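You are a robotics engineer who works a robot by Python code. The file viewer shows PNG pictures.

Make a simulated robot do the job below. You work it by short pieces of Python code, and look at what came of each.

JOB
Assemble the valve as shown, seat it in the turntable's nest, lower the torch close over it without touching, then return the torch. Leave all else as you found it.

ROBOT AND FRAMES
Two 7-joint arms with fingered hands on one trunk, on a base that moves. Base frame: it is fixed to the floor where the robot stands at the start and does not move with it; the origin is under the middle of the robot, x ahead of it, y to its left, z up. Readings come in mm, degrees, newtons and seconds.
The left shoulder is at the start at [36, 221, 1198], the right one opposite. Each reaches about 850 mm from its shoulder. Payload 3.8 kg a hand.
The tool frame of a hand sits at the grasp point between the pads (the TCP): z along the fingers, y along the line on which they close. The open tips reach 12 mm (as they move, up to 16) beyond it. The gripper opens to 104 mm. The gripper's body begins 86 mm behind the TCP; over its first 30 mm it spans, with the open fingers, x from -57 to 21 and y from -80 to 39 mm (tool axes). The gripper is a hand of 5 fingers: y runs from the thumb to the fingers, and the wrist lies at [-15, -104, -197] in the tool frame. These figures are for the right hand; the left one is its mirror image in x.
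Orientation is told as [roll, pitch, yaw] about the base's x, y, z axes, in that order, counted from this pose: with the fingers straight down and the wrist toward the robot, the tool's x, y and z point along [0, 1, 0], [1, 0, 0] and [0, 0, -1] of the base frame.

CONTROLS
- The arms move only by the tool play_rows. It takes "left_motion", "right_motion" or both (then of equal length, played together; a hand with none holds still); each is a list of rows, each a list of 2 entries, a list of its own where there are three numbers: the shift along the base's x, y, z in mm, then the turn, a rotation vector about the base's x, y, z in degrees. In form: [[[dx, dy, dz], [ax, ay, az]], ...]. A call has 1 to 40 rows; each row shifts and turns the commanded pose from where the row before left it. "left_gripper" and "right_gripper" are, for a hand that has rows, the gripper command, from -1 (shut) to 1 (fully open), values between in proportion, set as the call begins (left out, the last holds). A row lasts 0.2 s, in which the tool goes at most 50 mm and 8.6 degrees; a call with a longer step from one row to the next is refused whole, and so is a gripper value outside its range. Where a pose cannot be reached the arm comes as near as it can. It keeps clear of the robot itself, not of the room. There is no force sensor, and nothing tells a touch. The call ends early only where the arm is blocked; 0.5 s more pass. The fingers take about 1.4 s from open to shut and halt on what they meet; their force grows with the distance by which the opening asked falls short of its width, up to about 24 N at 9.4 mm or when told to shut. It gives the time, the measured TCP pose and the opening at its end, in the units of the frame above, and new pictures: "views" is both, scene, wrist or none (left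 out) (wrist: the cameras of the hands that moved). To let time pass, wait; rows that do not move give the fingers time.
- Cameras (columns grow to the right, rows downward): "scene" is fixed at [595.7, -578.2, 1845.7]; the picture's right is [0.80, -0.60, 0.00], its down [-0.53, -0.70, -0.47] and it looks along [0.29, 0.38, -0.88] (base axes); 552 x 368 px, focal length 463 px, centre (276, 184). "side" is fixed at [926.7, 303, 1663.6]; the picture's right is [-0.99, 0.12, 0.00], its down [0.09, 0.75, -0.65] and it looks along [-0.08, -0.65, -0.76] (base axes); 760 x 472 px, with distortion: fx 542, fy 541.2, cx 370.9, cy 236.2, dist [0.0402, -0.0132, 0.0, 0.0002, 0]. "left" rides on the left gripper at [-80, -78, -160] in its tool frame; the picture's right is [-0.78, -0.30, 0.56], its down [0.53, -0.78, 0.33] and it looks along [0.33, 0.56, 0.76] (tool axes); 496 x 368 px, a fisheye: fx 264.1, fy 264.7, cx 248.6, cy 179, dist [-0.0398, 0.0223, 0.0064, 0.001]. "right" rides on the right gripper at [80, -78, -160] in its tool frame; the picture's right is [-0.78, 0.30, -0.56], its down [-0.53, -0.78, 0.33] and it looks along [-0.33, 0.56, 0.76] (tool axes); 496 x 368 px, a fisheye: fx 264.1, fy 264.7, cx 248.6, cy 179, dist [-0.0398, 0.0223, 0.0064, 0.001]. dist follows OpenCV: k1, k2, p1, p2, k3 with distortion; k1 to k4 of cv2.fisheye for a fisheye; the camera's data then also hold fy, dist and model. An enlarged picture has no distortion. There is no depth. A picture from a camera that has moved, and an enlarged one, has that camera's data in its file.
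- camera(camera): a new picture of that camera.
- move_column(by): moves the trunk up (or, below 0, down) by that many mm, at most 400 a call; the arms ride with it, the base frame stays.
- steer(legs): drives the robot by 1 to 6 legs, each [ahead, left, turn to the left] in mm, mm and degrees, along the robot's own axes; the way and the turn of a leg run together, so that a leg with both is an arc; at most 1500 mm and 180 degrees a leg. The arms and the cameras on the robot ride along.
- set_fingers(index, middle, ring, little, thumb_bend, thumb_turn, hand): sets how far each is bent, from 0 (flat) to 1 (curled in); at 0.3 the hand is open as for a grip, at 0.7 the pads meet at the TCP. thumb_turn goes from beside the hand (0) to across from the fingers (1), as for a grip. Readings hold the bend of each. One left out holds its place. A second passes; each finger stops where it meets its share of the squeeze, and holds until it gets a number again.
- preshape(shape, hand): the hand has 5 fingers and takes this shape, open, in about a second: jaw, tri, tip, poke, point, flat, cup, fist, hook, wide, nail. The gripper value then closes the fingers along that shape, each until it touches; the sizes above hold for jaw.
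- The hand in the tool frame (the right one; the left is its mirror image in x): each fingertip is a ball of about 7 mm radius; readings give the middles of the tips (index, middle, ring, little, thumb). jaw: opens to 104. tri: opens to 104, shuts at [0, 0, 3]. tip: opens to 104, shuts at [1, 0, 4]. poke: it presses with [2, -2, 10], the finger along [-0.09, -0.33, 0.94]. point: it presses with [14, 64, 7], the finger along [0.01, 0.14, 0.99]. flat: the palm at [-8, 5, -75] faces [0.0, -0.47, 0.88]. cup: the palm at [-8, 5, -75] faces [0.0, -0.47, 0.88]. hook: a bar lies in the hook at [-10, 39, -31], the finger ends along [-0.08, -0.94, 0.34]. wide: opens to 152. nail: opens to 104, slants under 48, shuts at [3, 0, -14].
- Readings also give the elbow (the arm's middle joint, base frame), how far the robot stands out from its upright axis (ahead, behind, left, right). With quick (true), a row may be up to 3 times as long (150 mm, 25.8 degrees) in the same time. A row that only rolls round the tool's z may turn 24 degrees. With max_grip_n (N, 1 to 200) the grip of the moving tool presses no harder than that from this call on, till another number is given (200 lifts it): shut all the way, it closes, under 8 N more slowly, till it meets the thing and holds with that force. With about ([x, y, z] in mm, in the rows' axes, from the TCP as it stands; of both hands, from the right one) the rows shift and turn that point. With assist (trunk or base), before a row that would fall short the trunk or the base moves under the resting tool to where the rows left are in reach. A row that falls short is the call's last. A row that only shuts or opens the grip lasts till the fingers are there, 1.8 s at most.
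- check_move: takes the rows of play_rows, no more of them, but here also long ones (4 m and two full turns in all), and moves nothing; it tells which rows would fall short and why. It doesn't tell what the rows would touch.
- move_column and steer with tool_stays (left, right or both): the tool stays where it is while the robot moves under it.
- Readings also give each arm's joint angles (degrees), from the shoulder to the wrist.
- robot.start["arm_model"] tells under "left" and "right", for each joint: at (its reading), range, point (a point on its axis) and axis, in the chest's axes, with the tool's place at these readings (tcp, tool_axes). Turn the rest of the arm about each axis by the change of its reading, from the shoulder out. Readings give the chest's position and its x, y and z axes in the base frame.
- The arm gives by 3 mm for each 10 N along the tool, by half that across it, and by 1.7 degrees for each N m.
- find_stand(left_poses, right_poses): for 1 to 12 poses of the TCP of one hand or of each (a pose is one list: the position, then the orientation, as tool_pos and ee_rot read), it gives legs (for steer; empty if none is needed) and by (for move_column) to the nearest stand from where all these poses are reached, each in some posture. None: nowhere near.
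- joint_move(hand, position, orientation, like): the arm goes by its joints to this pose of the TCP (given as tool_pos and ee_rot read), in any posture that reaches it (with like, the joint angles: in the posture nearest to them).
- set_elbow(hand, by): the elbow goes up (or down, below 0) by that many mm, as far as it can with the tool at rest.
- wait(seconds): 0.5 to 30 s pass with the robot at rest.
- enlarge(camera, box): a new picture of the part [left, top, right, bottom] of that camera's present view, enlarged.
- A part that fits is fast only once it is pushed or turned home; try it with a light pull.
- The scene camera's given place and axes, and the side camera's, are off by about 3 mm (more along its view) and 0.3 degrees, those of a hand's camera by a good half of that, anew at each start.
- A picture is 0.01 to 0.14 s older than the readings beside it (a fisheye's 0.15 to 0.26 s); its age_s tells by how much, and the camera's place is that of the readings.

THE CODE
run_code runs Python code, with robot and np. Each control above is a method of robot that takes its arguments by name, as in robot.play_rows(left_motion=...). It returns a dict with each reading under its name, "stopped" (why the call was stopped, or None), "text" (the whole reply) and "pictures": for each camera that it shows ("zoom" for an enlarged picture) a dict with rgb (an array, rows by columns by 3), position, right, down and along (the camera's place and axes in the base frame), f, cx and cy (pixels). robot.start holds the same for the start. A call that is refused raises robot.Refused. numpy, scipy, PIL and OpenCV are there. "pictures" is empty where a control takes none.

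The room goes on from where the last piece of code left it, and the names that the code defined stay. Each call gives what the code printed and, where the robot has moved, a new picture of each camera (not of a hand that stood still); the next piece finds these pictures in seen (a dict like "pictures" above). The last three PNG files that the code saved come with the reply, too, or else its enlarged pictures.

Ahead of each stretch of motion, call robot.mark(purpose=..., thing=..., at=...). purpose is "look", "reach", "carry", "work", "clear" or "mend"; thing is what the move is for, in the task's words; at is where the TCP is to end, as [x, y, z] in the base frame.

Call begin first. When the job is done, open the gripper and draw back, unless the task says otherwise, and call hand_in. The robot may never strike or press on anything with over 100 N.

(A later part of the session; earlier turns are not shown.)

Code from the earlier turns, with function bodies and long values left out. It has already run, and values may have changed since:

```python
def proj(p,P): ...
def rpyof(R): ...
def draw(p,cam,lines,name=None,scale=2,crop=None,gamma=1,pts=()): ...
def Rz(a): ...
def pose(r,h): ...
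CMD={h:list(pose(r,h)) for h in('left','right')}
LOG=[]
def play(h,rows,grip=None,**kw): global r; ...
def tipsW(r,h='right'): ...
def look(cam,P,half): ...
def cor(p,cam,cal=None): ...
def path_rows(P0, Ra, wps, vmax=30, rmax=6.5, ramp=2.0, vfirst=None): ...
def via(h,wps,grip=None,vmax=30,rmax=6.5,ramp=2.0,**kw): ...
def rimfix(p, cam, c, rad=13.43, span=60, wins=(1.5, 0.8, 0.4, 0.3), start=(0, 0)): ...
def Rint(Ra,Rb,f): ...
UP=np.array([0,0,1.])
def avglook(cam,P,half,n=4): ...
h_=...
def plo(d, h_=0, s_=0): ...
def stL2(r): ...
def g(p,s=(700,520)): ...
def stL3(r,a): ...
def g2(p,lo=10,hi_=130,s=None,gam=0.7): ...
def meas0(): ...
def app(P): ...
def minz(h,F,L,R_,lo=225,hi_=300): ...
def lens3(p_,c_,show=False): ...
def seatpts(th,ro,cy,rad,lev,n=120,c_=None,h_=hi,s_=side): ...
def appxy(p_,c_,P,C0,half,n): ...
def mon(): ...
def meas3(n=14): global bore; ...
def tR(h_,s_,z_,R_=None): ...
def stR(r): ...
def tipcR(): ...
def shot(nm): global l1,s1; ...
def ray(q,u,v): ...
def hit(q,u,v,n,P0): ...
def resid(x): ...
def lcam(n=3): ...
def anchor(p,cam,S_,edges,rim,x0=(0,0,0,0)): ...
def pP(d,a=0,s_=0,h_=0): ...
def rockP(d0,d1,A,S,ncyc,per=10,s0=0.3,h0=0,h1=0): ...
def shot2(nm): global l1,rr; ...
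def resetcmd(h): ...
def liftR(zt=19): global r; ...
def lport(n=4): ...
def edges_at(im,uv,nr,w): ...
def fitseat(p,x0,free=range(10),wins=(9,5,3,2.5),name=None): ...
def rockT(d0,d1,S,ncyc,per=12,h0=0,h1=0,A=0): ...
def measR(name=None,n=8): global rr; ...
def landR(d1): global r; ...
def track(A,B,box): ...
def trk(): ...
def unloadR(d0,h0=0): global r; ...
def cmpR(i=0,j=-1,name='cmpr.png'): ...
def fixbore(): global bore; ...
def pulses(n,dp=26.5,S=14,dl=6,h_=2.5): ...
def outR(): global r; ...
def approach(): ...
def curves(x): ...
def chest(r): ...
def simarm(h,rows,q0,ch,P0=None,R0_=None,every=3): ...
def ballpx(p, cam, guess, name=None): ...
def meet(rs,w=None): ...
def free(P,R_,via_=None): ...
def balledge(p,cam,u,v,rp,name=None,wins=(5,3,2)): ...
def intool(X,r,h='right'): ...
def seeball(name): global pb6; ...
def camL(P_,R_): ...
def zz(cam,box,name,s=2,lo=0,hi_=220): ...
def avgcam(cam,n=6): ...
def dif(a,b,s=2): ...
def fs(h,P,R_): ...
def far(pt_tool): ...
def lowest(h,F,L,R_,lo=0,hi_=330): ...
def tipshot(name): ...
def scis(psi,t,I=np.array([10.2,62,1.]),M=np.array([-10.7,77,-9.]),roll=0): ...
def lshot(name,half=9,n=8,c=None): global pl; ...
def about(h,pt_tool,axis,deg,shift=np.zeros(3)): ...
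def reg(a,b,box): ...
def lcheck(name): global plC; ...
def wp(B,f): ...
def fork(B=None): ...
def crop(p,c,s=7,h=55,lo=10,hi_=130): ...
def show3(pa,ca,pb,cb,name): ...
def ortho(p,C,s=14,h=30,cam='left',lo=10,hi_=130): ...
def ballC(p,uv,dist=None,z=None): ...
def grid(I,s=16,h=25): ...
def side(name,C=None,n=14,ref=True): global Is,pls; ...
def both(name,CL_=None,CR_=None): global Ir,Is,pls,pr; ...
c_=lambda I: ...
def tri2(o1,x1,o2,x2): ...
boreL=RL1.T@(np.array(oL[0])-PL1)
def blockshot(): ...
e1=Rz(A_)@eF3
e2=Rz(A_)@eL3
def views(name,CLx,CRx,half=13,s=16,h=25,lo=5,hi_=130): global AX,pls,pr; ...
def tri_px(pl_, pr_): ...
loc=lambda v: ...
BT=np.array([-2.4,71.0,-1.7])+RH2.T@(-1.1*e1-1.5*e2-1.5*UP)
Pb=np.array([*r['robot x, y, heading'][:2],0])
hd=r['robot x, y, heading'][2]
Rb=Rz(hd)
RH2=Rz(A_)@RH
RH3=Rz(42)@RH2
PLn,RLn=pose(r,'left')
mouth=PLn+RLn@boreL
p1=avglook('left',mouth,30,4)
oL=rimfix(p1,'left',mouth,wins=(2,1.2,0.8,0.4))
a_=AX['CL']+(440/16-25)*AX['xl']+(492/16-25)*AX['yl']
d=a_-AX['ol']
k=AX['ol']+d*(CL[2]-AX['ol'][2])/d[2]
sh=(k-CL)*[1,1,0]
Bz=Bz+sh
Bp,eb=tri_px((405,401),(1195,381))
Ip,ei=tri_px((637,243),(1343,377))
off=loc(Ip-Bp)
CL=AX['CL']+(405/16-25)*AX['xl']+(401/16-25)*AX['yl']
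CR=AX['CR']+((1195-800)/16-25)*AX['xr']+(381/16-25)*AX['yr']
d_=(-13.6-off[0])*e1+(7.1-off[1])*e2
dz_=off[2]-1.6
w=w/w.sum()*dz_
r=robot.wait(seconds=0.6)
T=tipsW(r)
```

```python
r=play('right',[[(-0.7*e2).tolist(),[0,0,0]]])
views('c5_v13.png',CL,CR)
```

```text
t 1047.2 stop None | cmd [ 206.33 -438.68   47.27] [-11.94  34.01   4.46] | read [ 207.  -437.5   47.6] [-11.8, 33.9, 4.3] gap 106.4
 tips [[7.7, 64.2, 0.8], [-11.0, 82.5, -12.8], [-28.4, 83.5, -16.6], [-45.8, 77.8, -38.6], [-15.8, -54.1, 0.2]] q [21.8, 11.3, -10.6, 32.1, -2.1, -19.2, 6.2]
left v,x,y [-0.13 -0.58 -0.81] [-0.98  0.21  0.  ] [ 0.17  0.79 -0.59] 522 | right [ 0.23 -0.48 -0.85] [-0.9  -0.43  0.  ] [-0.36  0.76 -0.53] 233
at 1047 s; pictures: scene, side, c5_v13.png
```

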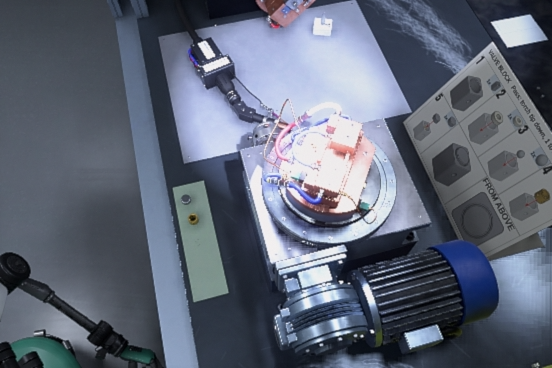

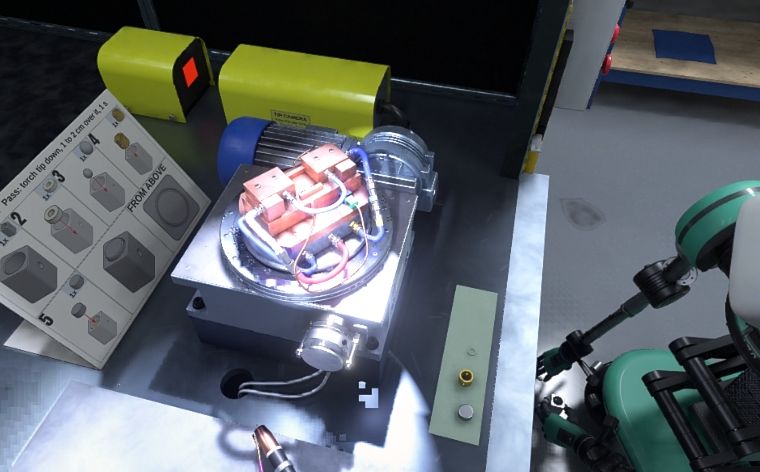

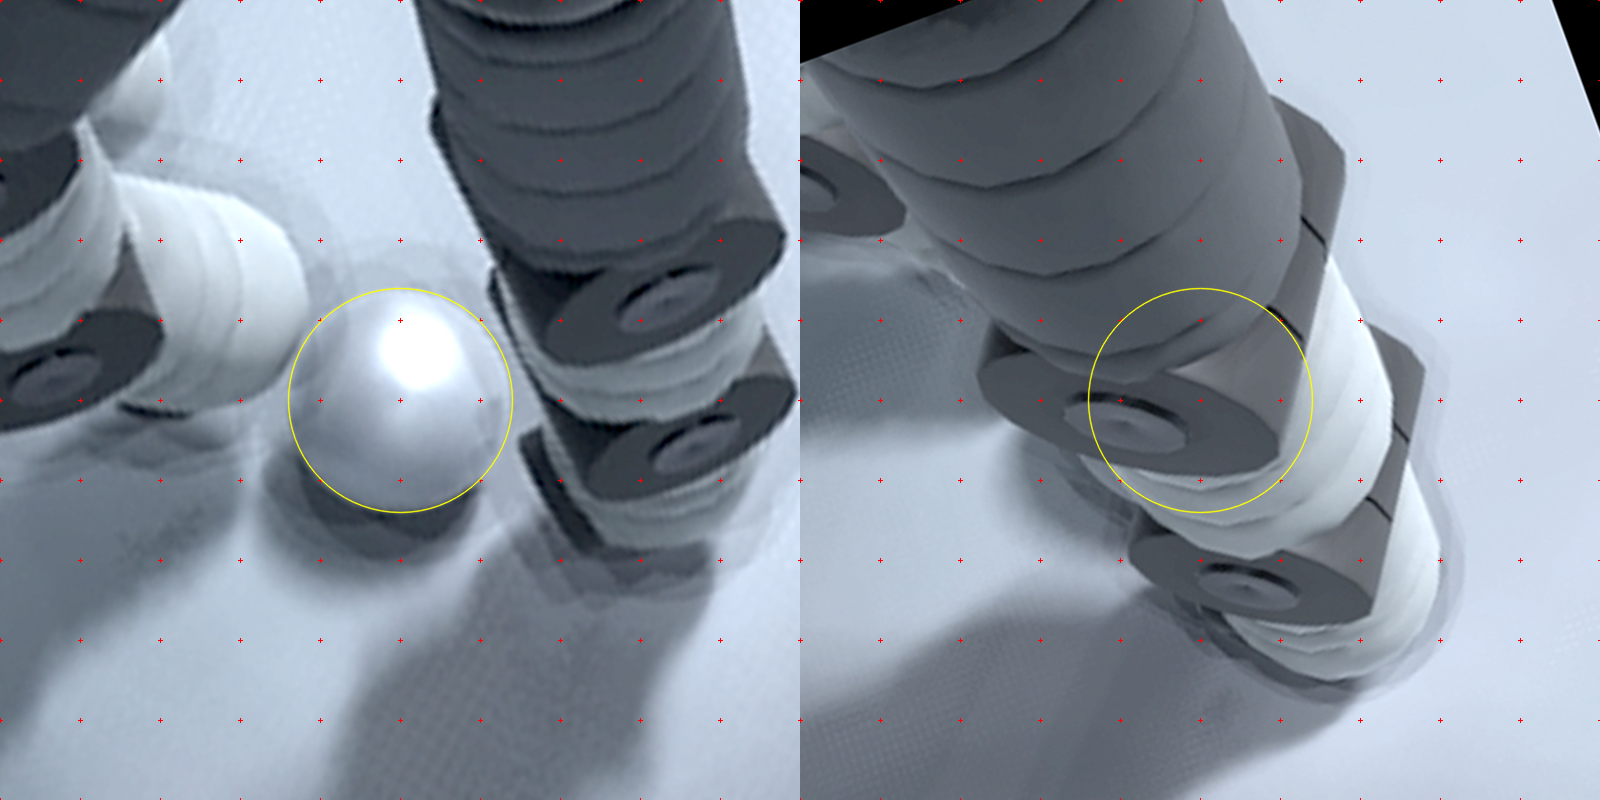

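```python
r=robot.set_fingers(hand='right',middle=0.32); print(r['right_bend'],r['right_fingertips'][:2],r['right_tool_pos'],r['right_ee_rot'])
views('c5_v14.png',CL,CR)
```

```text
[0.26, 0.18, 0.12, 0.0, 0.33, 1.0] [[6.7, 65.2, -0.3], [-11.8, 80.2, -5.0]] [207.3, -437.5, 48.1] [-11.9, 33.7, 4.4]
left v,x,y [-0.13 -0.58 -0.81] [-0.98  0.21  0.  ] [ 0.17  0.79 -0.59] 522 | right [ 0.23 -0.48 -0.85] [-0.9  -0.44  0.  ] [-0.37  0.76 -0.53] 235
at 1049 s; pictures: scene, side, c5_v14.png
```

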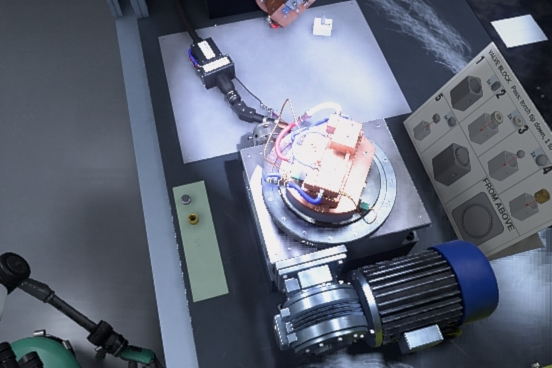

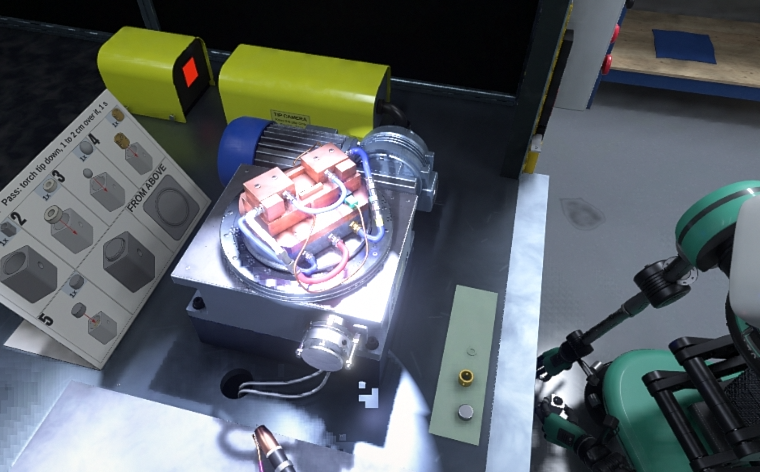

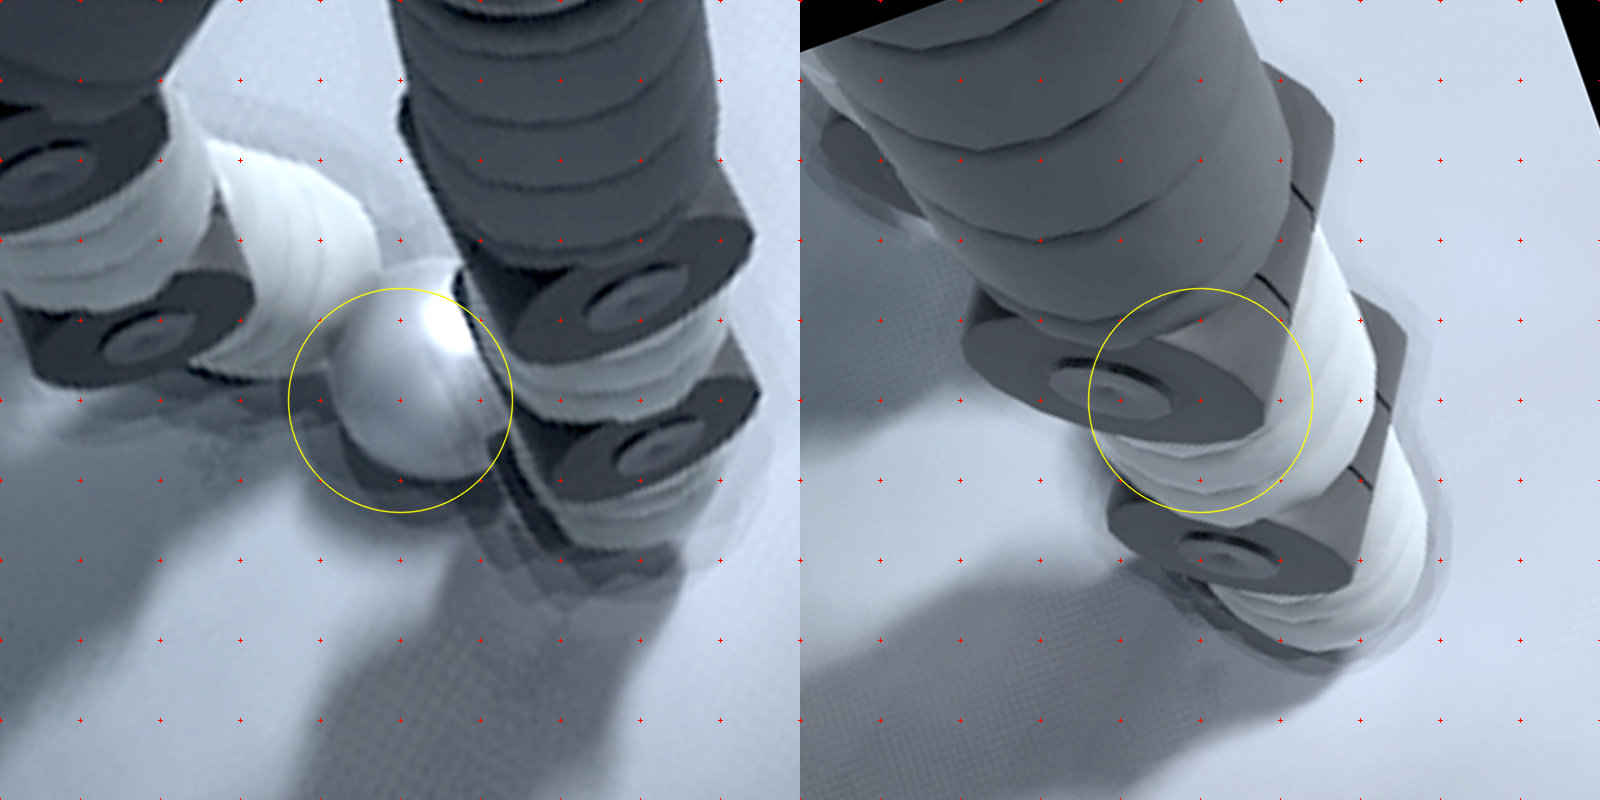

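```python
PLn,RLn=pose(r,'left'); mouth=PLn+RLn@boreL
robot.mark(purpose='carry',thing='steel ball',at=(mouth+UP*19-RH3@BT).round(1).tolist())
r=play('right',[[(UP*s).tolist(),[0,0,0]] for s in (0.7,1.3,2,2.5,2,1.5)])
views('c5_v15.png',CL+2.5*AX['xl']-2*AX['yl']+UP*9,CR+UP*9); print(r['right_bend'])
```

```text
t 1050.3 stop None | cmd [ 206.33 -438.68   57.27] [-11.94  34.01   4.46] | read [ 206.5 -439.6   56.5] [-11.9, 33.9, 4.3] gap 106.5
 tips [[6.7, 65.2, -0.3], [-12.2, 78.4, -5.4], [-28.4, 83.5, -16.6], [-45.8, 77.8, -38.6], [-17.4, -54.9, 0.1]] q [17.7, 12.5, -10.3, 40.0, -1.1, -23.0, 6.0]
left v,x,y [-0.13 -0.59 -0.8 ] [-0.98  0.22  0.  ] [ 0.18  0.78 -0.6 ] 515 | right [ 0.23 -0.48 -0.85] [-0.9  -0.43  0.  ] [-0.36  0.76 -0.53] 235
[0.26, 0.18, 0.12, 0.0, 0.33, 1.0]
at 1050 s; pictures: scene, right, side, c5_v15.png
```

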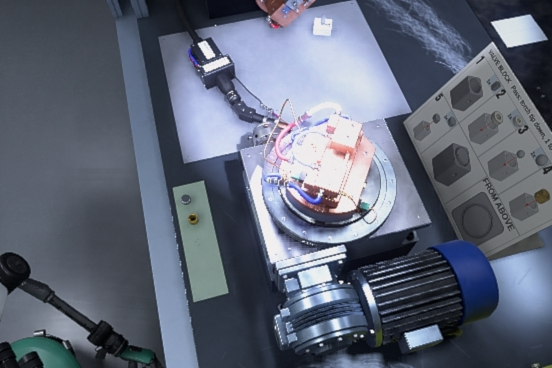

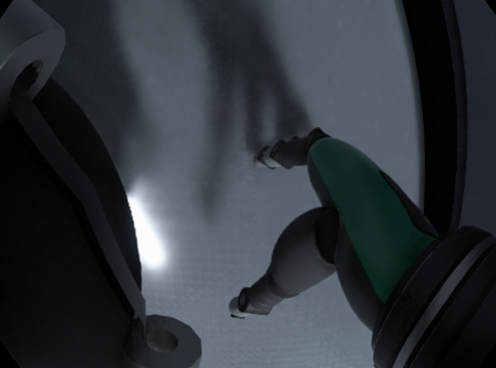

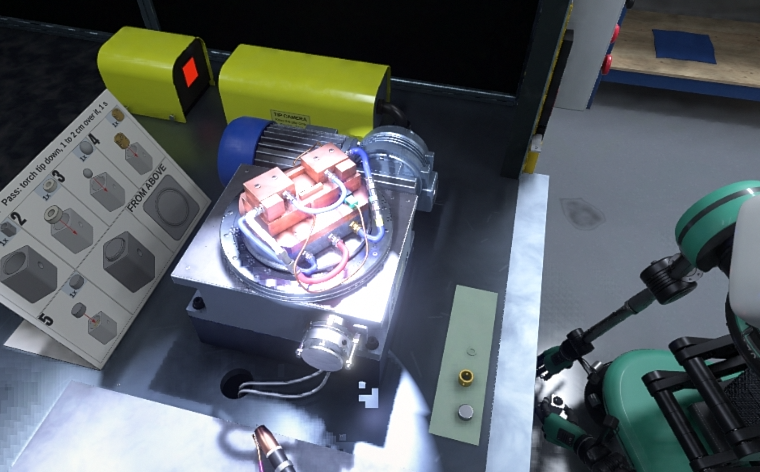

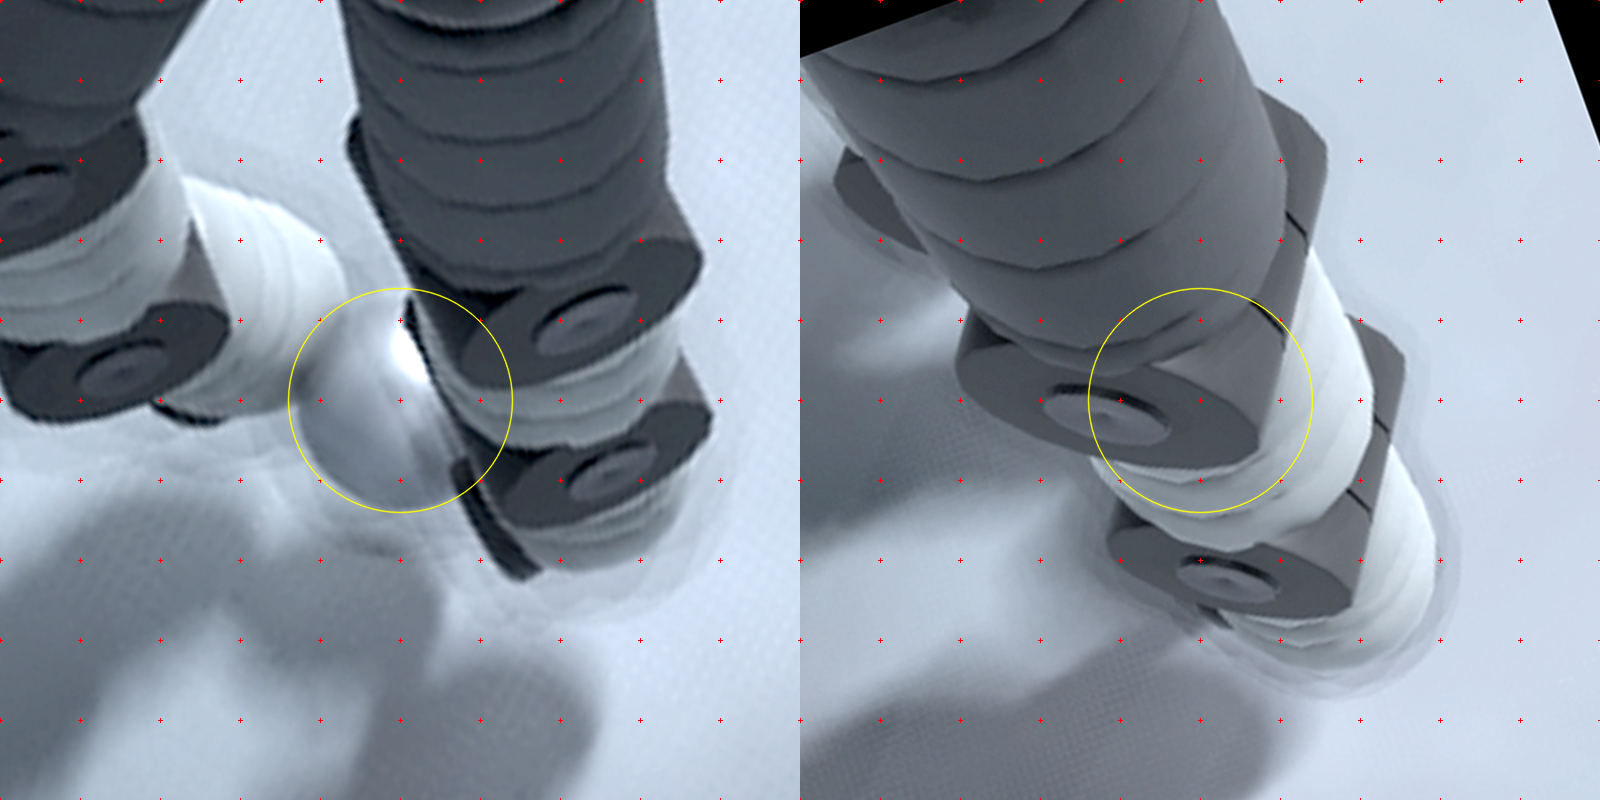

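```python
RH3=Rz(42)@RH2; Rm=Rint(RH2,RH3,0.4); Bh=mouth+UP*19; B0=CMD['right'][0]+RH2@BT
wps=[(CMD['right'][0]+UP*45+e1*5,RH2),(B0+Rb@np.array([48,28,0])+UP*195-Rm@BT,Rm),(Bh+Rb@np.array([-10,-48,9])-RH3@BT,RH3),(Bh-RH3@BT,RH3)]
print(mouth,B0,[w[0] for w in wps])
robot.mark(purpose='carry',thing='steel ball',at=[float(x) for x in wps[-1][0]])
rows=path_rows(*CMD['right'],wps,26,6,4)
print(len(rows))
r=play('right',rows)
print(r['text'][:1500])
import inspect
```

```text
[ 361.5  -241.41  294.85] [ 265.33 -437.54   17.85] [array([ 211.33, -438.47,  102.27]), array([ 255.59, -425.13,  252.27]), array([ 311.02, -330.2 ,  362.27]), array([ 318.41, -281.73,  353.27])]
20
t 1055.2 stop None | cmd [ 318.41 -281.73  353.27] [-11.94  34.01  46.46] | read [ 318.5 -281.1  354.1] [-11.8, 34.0, 46.3] gap 105.7
 tips [[7.2, 62.8, 1.3], [-9.4, 75.5, -3.0], [-28.4, 83.5, -16.6], [-45.8, 77.8, -38.6], [-17.4, -54.9, 0.1]] q [7.0, 26.7, -29.0, 122.2, 0.2, -83.6, -12.2]
clock: 1055.2
left_tool_pos: [362.8, -239.5, 275.5]
left_ee_rot: [-56.1, -0.1, -22.1]
left_finger_gap: 24.0
left_shape: tri
left_bend: [0.61, 0.61, 1.0, 1.0, 0.58, 1.0]
left_fingertips: [[-7.6, 18.7, 3.4], [10.2, 18.6, 3.3], [25.4, -4.9, -65.2], [37.5, -4.2, -70.9], [1.2, -24.2, 3.0]]
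left_joint angles: [56.8, 16.2, -96.2, 62.6, 34.7, 14.9, 66.3]
left_elbow: [237.4, 169.2, 609.0]
right_tool_pos: [318.5, -281.1, 354.1]
right_ee_rot: [-11.8, 34.0, 46.3]
right_finger_gap: 105.7
right_shape: fingers
right_bend: [0.26, 0.21, 0.12, 0.0, 0.33, 1.0]
right_fingertips: [[7.2, 62.8, 1.3], [-9.4, 75.5, -3.0], [-28.4, 83.5, -16.6], [-45.8, 77.8, -38.6], [-17.4, -54.9, 0.1]]
right_joint angles: [7.0, 26.7, -29.0, 122.2, 0.2, -83.6, -12.2]
right_elbow: [63.5, -455.3, 612.7]
right joints allow a turn about the tool's z of: [30.0, -210.0]
trunk travel left (down, up): [0.0, 456.0]
robot x, y, heading: [-22.6, -115.7, 3.2]
stands out: [453.0, 379.0, 352.0, 410.0]
chest position: [95.5, -114.0, 889.5]
chest axes: [[0.857, 0.0457, -0.5134], [-0.0532, 0.9986, 0.0001], [0.5126, 0.0272, 0.8582]]
at 1055 s; pictures: scene, right, side
```

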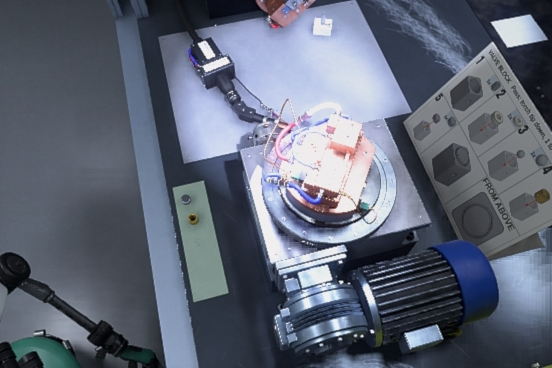

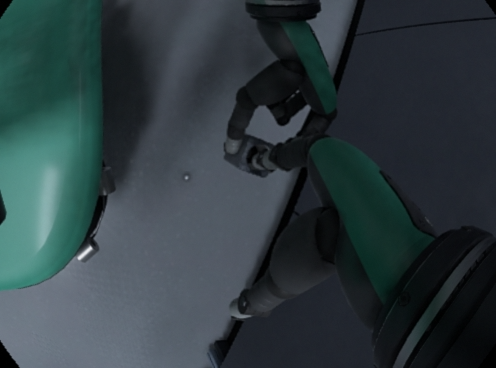

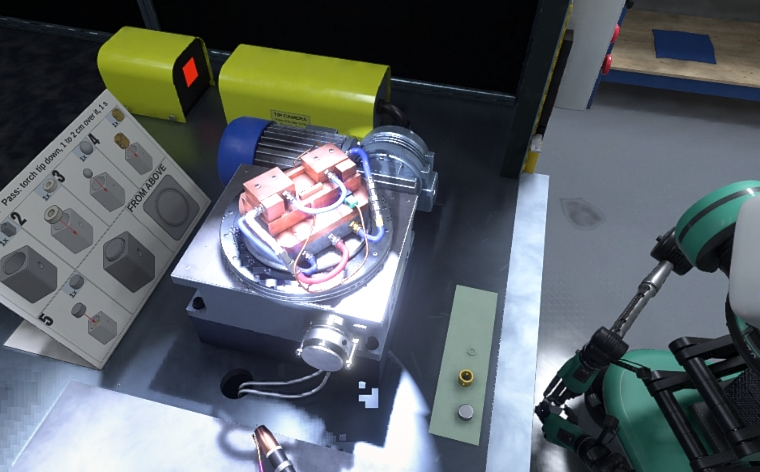

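```python
p=robot.camera(camera='right')['pictures']['right']
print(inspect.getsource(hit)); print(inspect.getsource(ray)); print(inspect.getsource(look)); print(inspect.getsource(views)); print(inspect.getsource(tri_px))
from PIL import Image
Image.fromarray(p['rgb']).resize((992,736),Image.BICUBIC).save('c6_a.png')
print(hit(p,186,177,7))
```

```text
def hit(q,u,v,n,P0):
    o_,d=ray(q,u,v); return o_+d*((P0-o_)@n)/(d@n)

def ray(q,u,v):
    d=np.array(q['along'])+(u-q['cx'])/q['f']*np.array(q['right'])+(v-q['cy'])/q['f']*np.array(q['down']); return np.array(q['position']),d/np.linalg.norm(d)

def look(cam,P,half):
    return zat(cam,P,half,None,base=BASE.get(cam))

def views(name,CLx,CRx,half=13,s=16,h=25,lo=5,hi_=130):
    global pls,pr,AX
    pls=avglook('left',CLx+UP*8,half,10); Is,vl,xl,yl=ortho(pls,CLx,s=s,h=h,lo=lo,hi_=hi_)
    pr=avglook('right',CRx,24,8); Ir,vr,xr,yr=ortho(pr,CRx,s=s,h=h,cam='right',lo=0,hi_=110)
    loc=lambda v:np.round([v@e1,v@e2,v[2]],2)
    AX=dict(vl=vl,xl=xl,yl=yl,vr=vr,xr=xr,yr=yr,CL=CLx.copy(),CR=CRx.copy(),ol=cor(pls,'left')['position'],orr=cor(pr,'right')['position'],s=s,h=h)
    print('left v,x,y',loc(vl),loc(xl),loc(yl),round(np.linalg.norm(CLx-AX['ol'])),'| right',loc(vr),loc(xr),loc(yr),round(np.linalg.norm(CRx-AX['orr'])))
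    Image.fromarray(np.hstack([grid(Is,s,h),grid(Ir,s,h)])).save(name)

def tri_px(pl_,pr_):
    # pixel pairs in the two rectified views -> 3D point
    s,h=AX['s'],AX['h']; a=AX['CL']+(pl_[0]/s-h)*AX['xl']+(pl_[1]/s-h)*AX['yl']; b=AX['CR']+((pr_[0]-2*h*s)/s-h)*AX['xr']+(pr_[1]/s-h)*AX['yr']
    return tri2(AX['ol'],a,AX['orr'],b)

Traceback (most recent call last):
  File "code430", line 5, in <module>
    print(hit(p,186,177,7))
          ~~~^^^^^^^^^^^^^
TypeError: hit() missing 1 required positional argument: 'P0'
at 1055 s; pictures: c6_a.png
```

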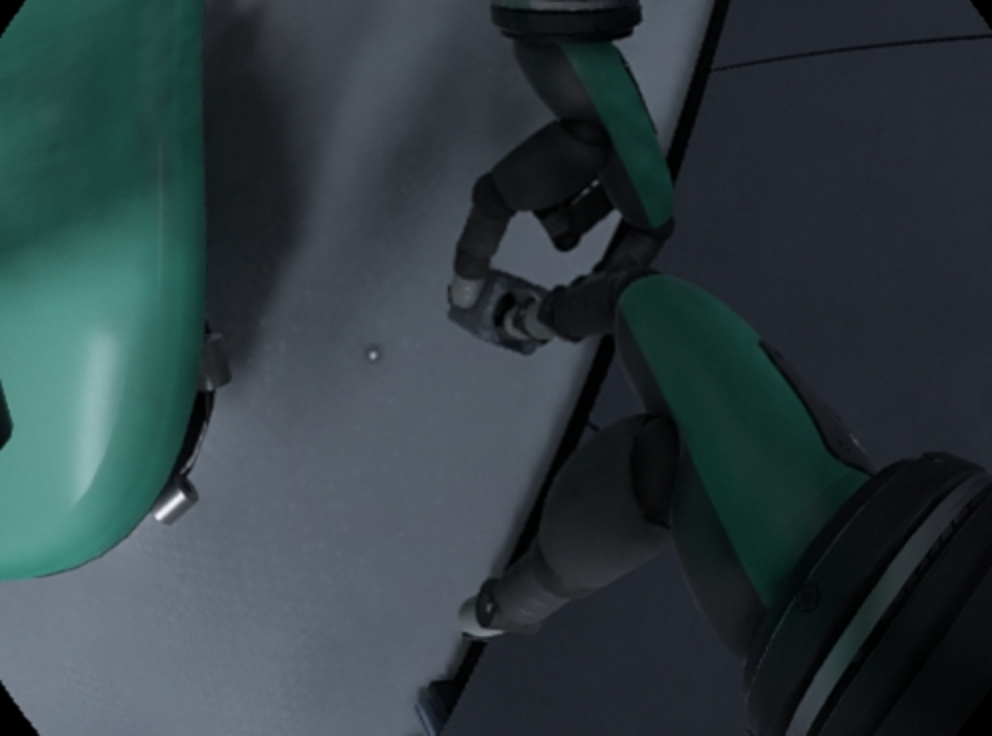

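```python
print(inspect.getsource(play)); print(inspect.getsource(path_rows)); print(type(LOG),len(LOG)); print(LOG[-1] if isinstance(LOG,list) else list(LOG)[:5])
import cv2
def fishray(p,u,v):
    K=np.array([[264.1,0,248.6],[0,264.7,179],[0,0,1.]]); D=np.array([-0.0398,0.0223,0.0064,0.001])
    x,y=cv2.fisheye.undistortPoints(np.array([[[u,v]]],float),K,D)[0,0]
    d=np.array(p['along'])+x*np.array(p['right'])+y*np.array(p['down']); return np.array(p['position']),d/np.linalg.norm(d)
o,d=fishray(p,186.5,177.3); B=o+d*(7-o[2])/d[2]; print(B, Rb.T@(B-Pb) if len(Pb)==3 else Pb)
```

```text
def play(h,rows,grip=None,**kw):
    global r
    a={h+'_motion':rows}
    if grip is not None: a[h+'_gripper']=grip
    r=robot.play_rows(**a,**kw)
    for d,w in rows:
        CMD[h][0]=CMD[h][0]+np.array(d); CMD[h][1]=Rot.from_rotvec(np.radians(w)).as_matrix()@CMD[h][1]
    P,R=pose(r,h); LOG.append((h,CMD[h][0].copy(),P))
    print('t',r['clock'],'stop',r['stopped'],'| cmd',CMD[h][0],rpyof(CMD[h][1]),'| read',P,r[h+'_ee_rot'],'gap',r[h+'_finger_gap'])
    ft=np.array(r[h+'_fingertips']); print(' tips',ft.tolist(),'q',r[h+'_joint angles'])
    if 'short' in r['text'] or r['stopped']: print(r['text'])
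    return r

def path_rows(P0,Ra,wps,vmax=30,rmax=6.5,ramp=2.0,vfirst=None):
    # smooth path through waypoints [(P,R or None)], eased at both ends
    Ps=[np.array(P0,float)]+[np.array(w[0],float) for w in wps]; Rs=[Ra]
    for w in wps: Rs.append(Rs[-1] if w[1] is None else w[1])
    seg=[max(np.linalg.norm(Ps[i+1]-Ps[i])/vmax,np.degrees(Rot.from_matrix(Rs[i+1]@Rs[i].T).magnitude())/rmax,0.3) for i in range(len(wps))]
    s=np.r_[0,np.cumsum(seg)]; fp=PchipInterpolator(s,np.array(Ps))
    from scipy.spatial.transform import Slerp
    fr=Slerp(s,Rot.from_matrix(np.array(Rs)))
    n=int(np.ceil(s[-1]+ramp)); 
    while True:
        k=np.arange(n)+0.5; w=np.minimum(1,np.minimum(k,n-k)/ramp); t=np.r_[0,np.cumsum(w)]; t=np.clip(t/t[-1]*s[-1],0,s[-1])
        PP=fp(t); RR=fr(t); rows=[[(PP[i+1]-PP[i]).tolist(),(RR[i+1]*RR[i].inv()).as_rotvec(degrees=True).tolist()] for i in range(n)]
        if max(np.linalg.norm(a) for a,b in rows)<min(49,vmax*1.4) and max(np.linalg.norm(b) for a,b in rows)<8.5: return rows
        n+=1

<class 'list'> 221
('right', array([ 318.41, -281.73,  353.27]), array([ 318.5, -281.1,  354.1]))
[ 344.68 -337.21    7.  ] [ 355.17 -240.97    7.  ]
at 1055 s; pictures: none, as the robot has not moved
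```

```python
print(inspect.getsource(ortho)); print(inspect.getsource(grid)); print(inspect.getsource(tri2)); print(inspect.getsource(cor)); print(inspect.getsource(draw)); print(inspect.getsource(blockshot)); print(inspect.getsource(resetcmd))
print(e1,e2,hd,Pb,BT,boreL)
PLn,RLn=pose(r,'left'); mouth=PLn+RLn@boreL; PRn,RRn=pose(r,'right'); Bn=PRn+RRn@BT
print(mouth,Bn)
pl_=avglook('left',mouth+UP*10,42,8); pr_=avglook('right',mouth+UP*10,42,8)
def st(a,lo=0,hi=130): return np.clip((a.astype(float)-lo)/(hi-lo)*255,0,255).astype(np.uint8)
from PIL import ImageDraw
ims=[]
for p_,c in((pl_,'left'),(pr_,'right')):
    im=Image.fromarray(st(p_['rgb'])); k=760/im.size[0]; im=im.resize((760,int(im.size[1]*k)),Image.BICUBIC); d=ImageDraw.Draw(im); q=cor(p_,c)
    def dot(P,col):
        u,v=proj(q,P); d.ellipse([u*k-3,v*k-3,u*k+3,v*k+3],outline=col)
    for a in np.arange(0,360,20): dot(mouth+12.5*np.array([np.cos(np.radians(a)),np.sin(np.radians(a)),0]),'yellow')
    dot(Bn,'red')
    for t_ in r['right_fingertips'][:2]: dot(PRn+RRn@np.array(t_),'cyan')
    ims.append(np.array(im))
h_=min(i.shape[0] for i in ims); Image.fromarray(np.hstack([i[:h_] for i in ims])).save('c6_b.png')
```

```text
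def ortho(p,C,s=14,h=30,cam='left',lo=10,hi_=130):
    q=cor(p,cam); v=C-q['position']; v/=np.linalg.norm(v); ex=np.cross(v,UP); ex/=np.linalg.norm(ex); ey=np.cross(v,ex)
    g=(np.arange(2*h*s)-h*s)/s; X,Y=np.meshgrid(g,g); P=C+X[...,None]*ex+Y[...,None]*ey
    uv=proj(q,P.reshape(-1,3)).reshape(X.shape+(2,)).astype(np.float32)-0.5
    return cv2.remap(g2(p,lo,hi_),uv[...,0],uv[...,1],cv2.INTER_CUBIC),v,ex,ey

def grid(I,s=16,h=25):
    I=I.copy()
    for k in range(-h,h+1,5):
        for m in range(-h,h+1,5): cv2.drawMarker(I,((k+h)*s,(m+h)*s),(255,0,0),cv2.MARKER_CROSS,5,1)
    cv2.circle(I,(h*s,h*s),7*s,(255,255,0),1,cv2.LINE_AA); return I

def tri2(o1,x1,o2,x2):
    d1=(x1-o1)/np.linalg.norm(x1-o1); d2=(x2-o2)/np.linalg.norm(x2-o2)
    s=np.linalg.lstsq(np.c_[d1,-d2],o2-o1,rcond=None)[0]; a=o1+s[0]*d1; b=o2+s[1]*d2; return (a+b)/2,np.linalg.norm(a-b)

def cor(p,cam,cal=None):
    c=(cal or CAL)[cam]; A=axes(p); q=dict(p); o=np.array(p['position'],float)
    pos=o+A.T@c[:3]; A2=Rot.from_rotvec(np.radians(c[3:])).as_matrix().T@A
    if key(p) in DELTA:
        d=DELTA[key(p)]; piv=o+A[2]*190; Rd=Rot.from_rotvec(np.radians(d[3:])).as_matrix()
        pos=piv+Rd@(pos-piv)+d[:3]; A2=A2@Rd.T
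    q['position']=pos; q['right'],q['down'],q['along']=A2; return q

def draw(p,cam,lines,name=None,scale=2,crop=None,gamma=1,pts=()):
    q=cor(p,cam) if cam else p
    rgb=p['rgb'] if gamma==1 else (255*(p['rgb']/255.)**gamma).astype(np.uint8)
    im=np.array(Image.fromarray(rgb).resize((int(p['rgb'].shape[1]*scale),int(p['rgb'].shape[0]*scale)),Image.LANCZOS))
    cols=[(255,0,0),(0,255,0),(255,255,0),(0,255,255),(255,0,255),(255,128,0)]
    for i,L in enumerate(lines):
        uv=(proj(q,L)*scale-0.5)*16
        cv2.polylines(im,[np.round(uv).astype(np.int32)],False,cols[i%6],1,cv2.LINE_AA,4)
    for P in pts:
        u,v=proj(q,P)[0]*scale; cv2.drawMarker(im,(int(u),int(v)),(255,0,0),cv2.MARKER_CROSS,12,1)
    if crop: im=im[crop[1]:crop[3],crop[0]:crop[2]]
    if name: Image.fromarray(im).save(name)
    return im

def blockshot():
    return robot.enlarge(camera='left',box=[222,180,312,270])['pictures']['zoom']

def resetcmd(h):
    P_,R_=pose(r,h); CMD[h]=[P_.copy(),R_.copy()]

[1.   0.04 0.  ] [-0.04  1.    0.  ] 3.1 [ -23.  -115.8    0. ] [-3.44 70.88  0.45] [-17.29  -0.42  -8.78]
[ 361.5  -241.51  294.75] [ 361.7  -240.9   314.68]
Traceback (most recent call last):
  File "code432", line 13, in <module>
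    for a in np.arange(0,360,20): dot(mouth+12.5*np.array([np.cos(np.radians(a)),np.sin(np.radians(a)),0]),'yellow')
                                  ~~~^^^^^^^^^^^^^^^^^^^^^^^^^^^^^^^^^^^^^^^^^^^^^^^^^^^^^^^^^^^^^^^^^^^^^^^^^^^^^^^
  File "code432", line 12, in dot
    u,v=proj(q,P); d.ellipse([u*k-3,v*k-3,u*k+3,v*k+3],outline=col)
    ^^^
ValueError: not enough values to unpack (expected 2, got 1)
at 1055 s; pictures: 5868_zoom.png, 5870_zoom.png, 5872_zoom.png
```

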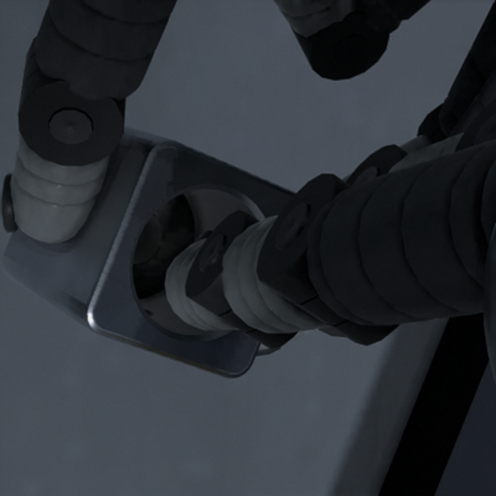

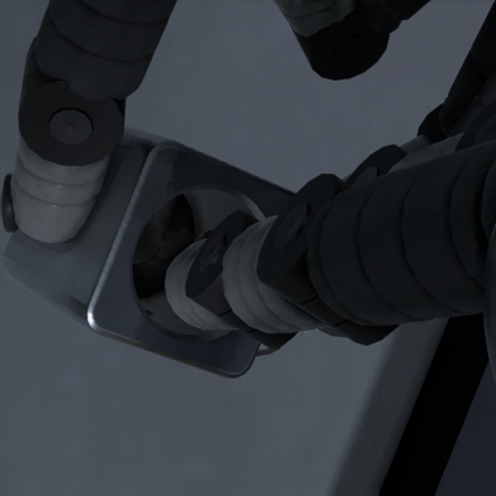

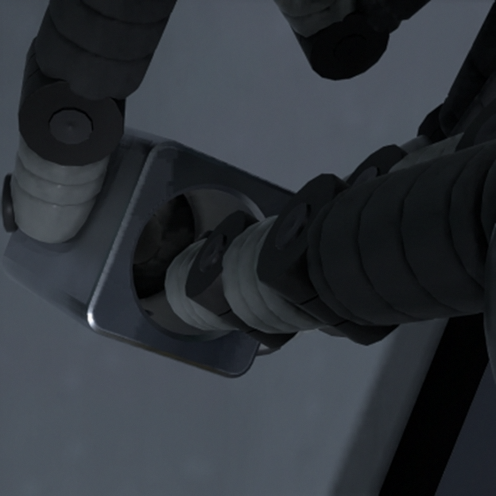

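```python
ring=np.array([mouth+12.5*np.array([np.cos(a),np.sin(a),0]) for a in np.linspace(0,2*np.pi,40)])
ims=[]
for p_,c in((pl_,'left'),(pr_,'right')):
    q=cor(p_,c); v=Bn-q['position']; v/=np.linalg.norm(v); ex=np.cross(v,UP); ex/=np.linalg.norm(ex); ey=np.cross(v,ex)
    cir=lambda C,rad:np.array([C+rad*(np.cos(a)*ex+np.sin(a)*ey) for a in np.linspace(0,2*np.pi,40)])
    L=[ring,cir(Bn,7)]+[cir(PRn+RRn@np.array(t_),7) for t_ in r['right_fingertips'][:2]]+[np.array([Bn,Bn-UP*20])]
    im=draw(p_,c,L,None,scale=760/p_['rgb'].shape[1],gamma=0.55); ims.append(im)
h_=min(i.shape[0] for i in ims); Image.fromarray(np.hstack([i[:h_] for i in ims])).save('c6_b.png')
```

```text
at 1055 s; pictures: c6_b.png
```

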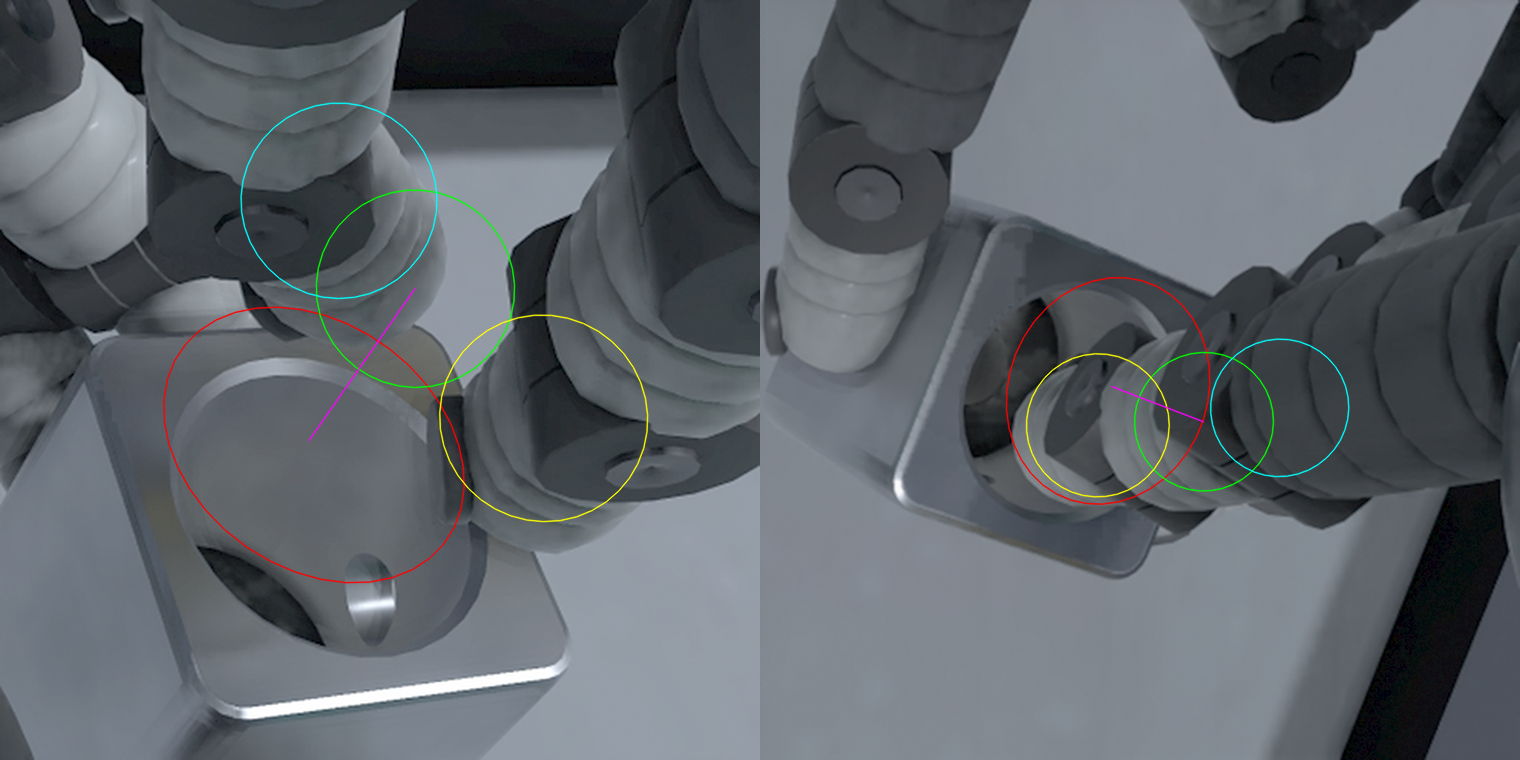

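```python
A_=[];b_=[]
for p_,c,dpx in((pl_,'left',(0,22)),(pr_,'right',(-20,5))):
    q=cor(p_,c); k=760/p_['rgb'].shape[1]; J=np.array([(proj(q,mouth+e)[0]-proj(q,mouth)[0])*k for e in np.eye(3)]).T
    A_.append(J); b_+=list(dpx)
off=np.linalg.lstsq(np.vstack(A_),np.array(b_,float),rcond=None)[0]; print('mouth - model (relative to fingers)',off)
print(CMD['right'][0],PRn, CMD['left'][0],PLn)
pb=avglook('right',B,30,6); Image.fromarray(g2(pb,10,140)).save('c6_c.png'); print(proj(cor(pb,'right'),B))
```

```text
mouth - model (relative to fingers) [-0.67 -1.12 -3.1 ]
[ 318.41 -281.73  353.27] [ 318.5 -281.1  354.1] [ 362.4 -239.6  275.8] [ 362.8 -239.5  275.5]
[[269.77 257.73]]
at 1055 s; pictures: c6_c.png
```

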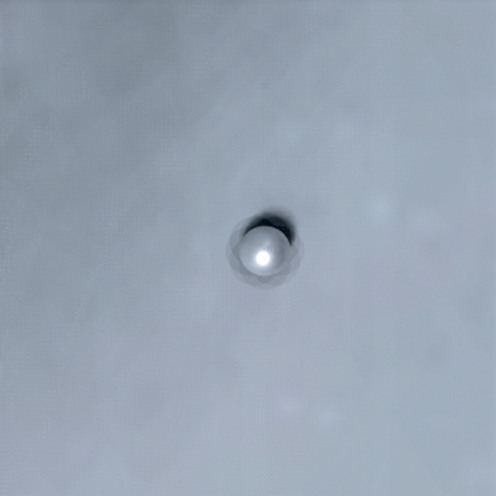

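```python
B=hit(cor(pb,'right'),265,250,UP,np.array([0,0,7.])); rel=Rb.T@(B-Pb); print(B,rel,np.hypot(*rel[:2]))
turn=np.degrees(np.arctan2(rel[1],rel[0]))+49.3; print(turn)
# store everything in the robot's frame before turning
relL=(Rb.T@(CMD['left'][0]-Pb),Rb.T@CMD['left'][1]); relR=(Rb.T@(CMD['right'][0]-Pb),Rb.T@CMD['right'][1]); RH2r=Rb.T@RH2; e1r=Rb.T@e1; e2r=Rb.T@e2; offr=Rb.T@off
robot.mark(purpose='mend',thing='steel ball',at=[float(x) for x in Pb+Rz(turn)@(CMD['right'][0]-Pb)])
r=robot.steer(legs=[[0,0,float(turn)]])
print(r['text'][:1300])
```

```text
[ 343.46 -334.83    7.  ] [ 354.08 -238.52    7.  ] 426.9276416545457
15.334371392524204
clock: 1056.4
left_tool_pos: [381.6, -132.2, 274.1]
left_ee_rot: [-56.1, -0.1, -6.7]
left_finger_gap: 24.0
left_shape: tri
left_bend: [0.61, 0.61, 1.0, 1.0, 0.58, 1.0]
left_fingertips: [[-7.6, 18.7, 3.4], [10.2, 18.6, 3.3], [25.4, -4.9, -65.2], [37.5, -4.2, -70.9], [1.2, -24.2, 3.0]]
left_joint angles: [56.8, 16.2, -96.2, 62.6, 34.7, 15.0, 66.3]
left_elbow: [153.1, 229.7, 607.2]
right_tool_pos: [348.6, -185.1, 353.1]
right_ee_rot: [-12.0, 34.1, 61.7]
right_finger_gap: 106.5
right_shape: fingers
right_bend: [0.26, 0.21, 0.12, 0.0, 0.33, 1.0]
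right_fingertips: [[7.0, 63.7, 0.8], [-9.4, 75.5, -3.0], [-28.4, 83.5, -16.6], [-45.8, 77.8, -38.6], [-17.4, -54.9, 0.1]]
right_joint angles: [7.0, 26.6, -29.1, 122.2, 0.2, -83.7, -12.2]
right_elbow: [146.2, -419.8, 612.7]
trunk travel left (down, up): [0.0, 457.0]
robot x, y, heading: [-22.3, -117.1, 18.3]
stands out: [453.0, 390.0, 361.0, 409.0]
chest position: [89.4, -81.7, 890.3]
chest axes: [[0.8139, 0.272, -0.5134], [-0.317, 0.9484, -0.0002], [0.4868, 0.1629, 0.8582]]
at 1056 s; pictures: scene, right, left, side
```

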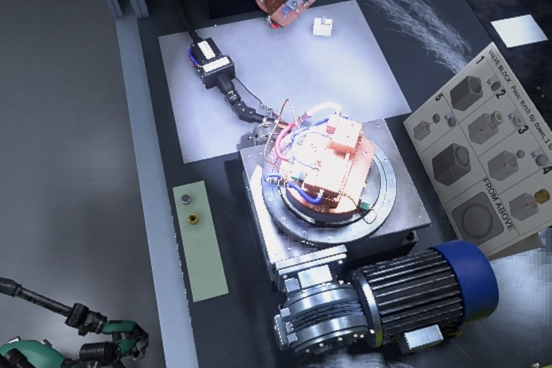

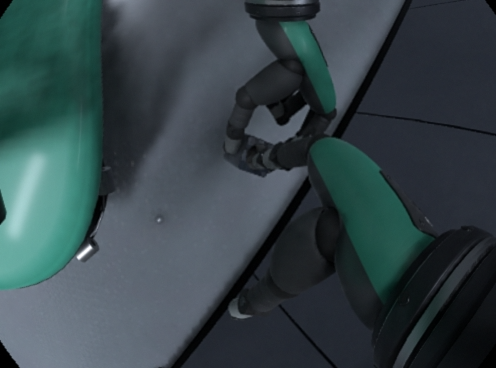

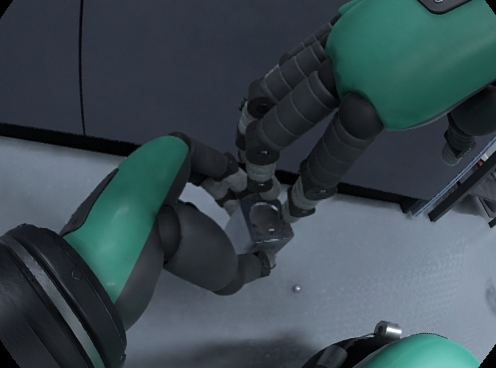

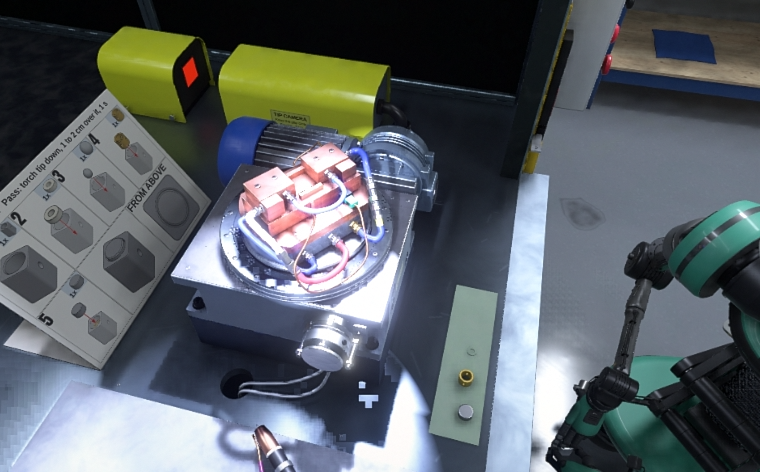

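```python
xyh=r['robot x, y, heading'] if 'robot x, y, heading' in r else None; print(xyh)
hd=18.35; Pb=np.array([xyh[0],xyh[1],0.]); Rb=Rz(hd)
RH2=Rb@RH2r; e1=Rb@e1r; e2=Rb@e2r; off=Rb@offr
print('pred',Pb+Rb@relR[0],rpyof(Rb@relR[1]),Pb+Rb@relL[0],rpyof(Rb@relL[1]))
pr_=avglook('right',B,30,4); pl_=avglook('left',B,30,4)
Image.fromarray(np.hstack([draw(pl_,'left',[],scale=1,pts=[B]),draw(pr_,'right',[],scale=1,pts=[B])])).save('c6_d.png')
print(proj(cor(pl_,'left'),B),proj(cor(pr_,'right'),B))
```

```text
[-22.3, -117.1, 18.3]
pred [ 350.73 -187.39  353.27] [-11.94  34.01  61.71] [ 382.09 -135.17  275.8 ] [-55.9   -0.1   -6.95]
[[234.76 235.54]] [[281.96 243.22]]
at 1056 s; pictures: c6_d.png
```

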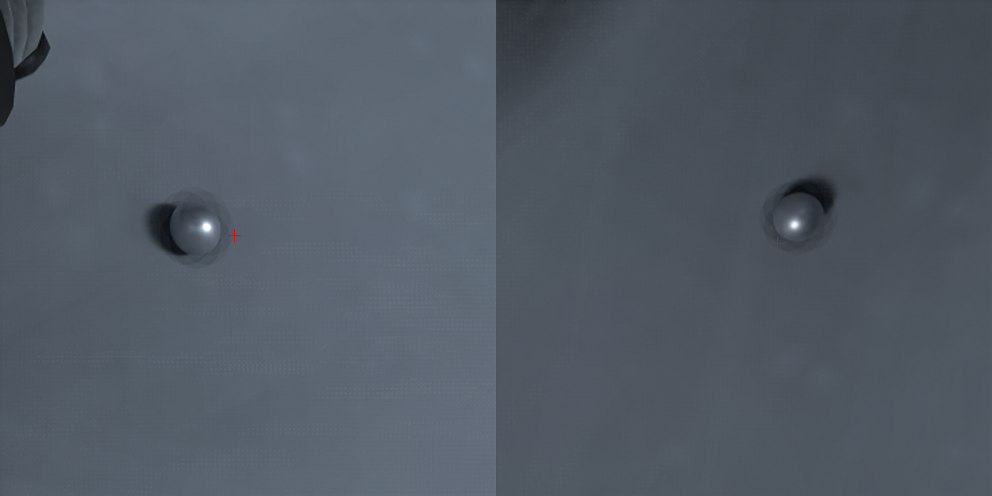

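```python
hd=18.5; Rb=Rz(hd); RH2=Rb@RH2r; e1=Rb@e1r; e2=Rb@e2r; off=Rb@offr
Br=hit(cor(pr_,'right'),301,216,UP,np.array([0,0,7.])); Bl=hit(cor(pl_,'left'),195,228,UP,np.array([0,0,7.])); print(Br,Bl)
B=(Br+Bl)/2
resetcmd('right'); resetcmd('left')
CMD['right'][1]=Rb@relR[1]; CMD['left'][1]=Rb@relL[1]
PLn,RLn=pose(r,'left'); mouth=PLn+RLn@boreL
RH3=Rz(42)@RH2; Rm=Rint(RH2,RH3,0.4); Bh=mouth+UP*19
Ph=B+UP*22-RH2@BT
wps=[(Bh+Rb@np.array([-10,-48,9])-RH3@BT,RH3),(B+Rb@np.array([48,28,0])+UP*205-Rm@BT,Rm),(Ph+UP*33+e1*5,RH2),(Ph,RH2)]
rows=path_rows(*CMD['right'],wps,34,6.5,3); print(len(rows),Ph,Rb.T@(B-Pb))
print(robot.check_move(right_motion=rows)['text'][:300])
```

```text
[ 347.08 -325.97    7.  ] [ 349.33 -323.87    7.  ]
15 [ 291.63 -341.68   68.42] [ 285.42 -314.64    7.  ]
every row is in reach
right fingertips at the last pose, as now bent (base frame): [[339.0, -317.0, 30.0], [356.0, -326.0, 30.0], [378.0, -335.0, 40.0], [390.0, -345.0, 63.0], [257.0, -371.0, 102.0]]
at 1056 s; pictures: scene, side
```

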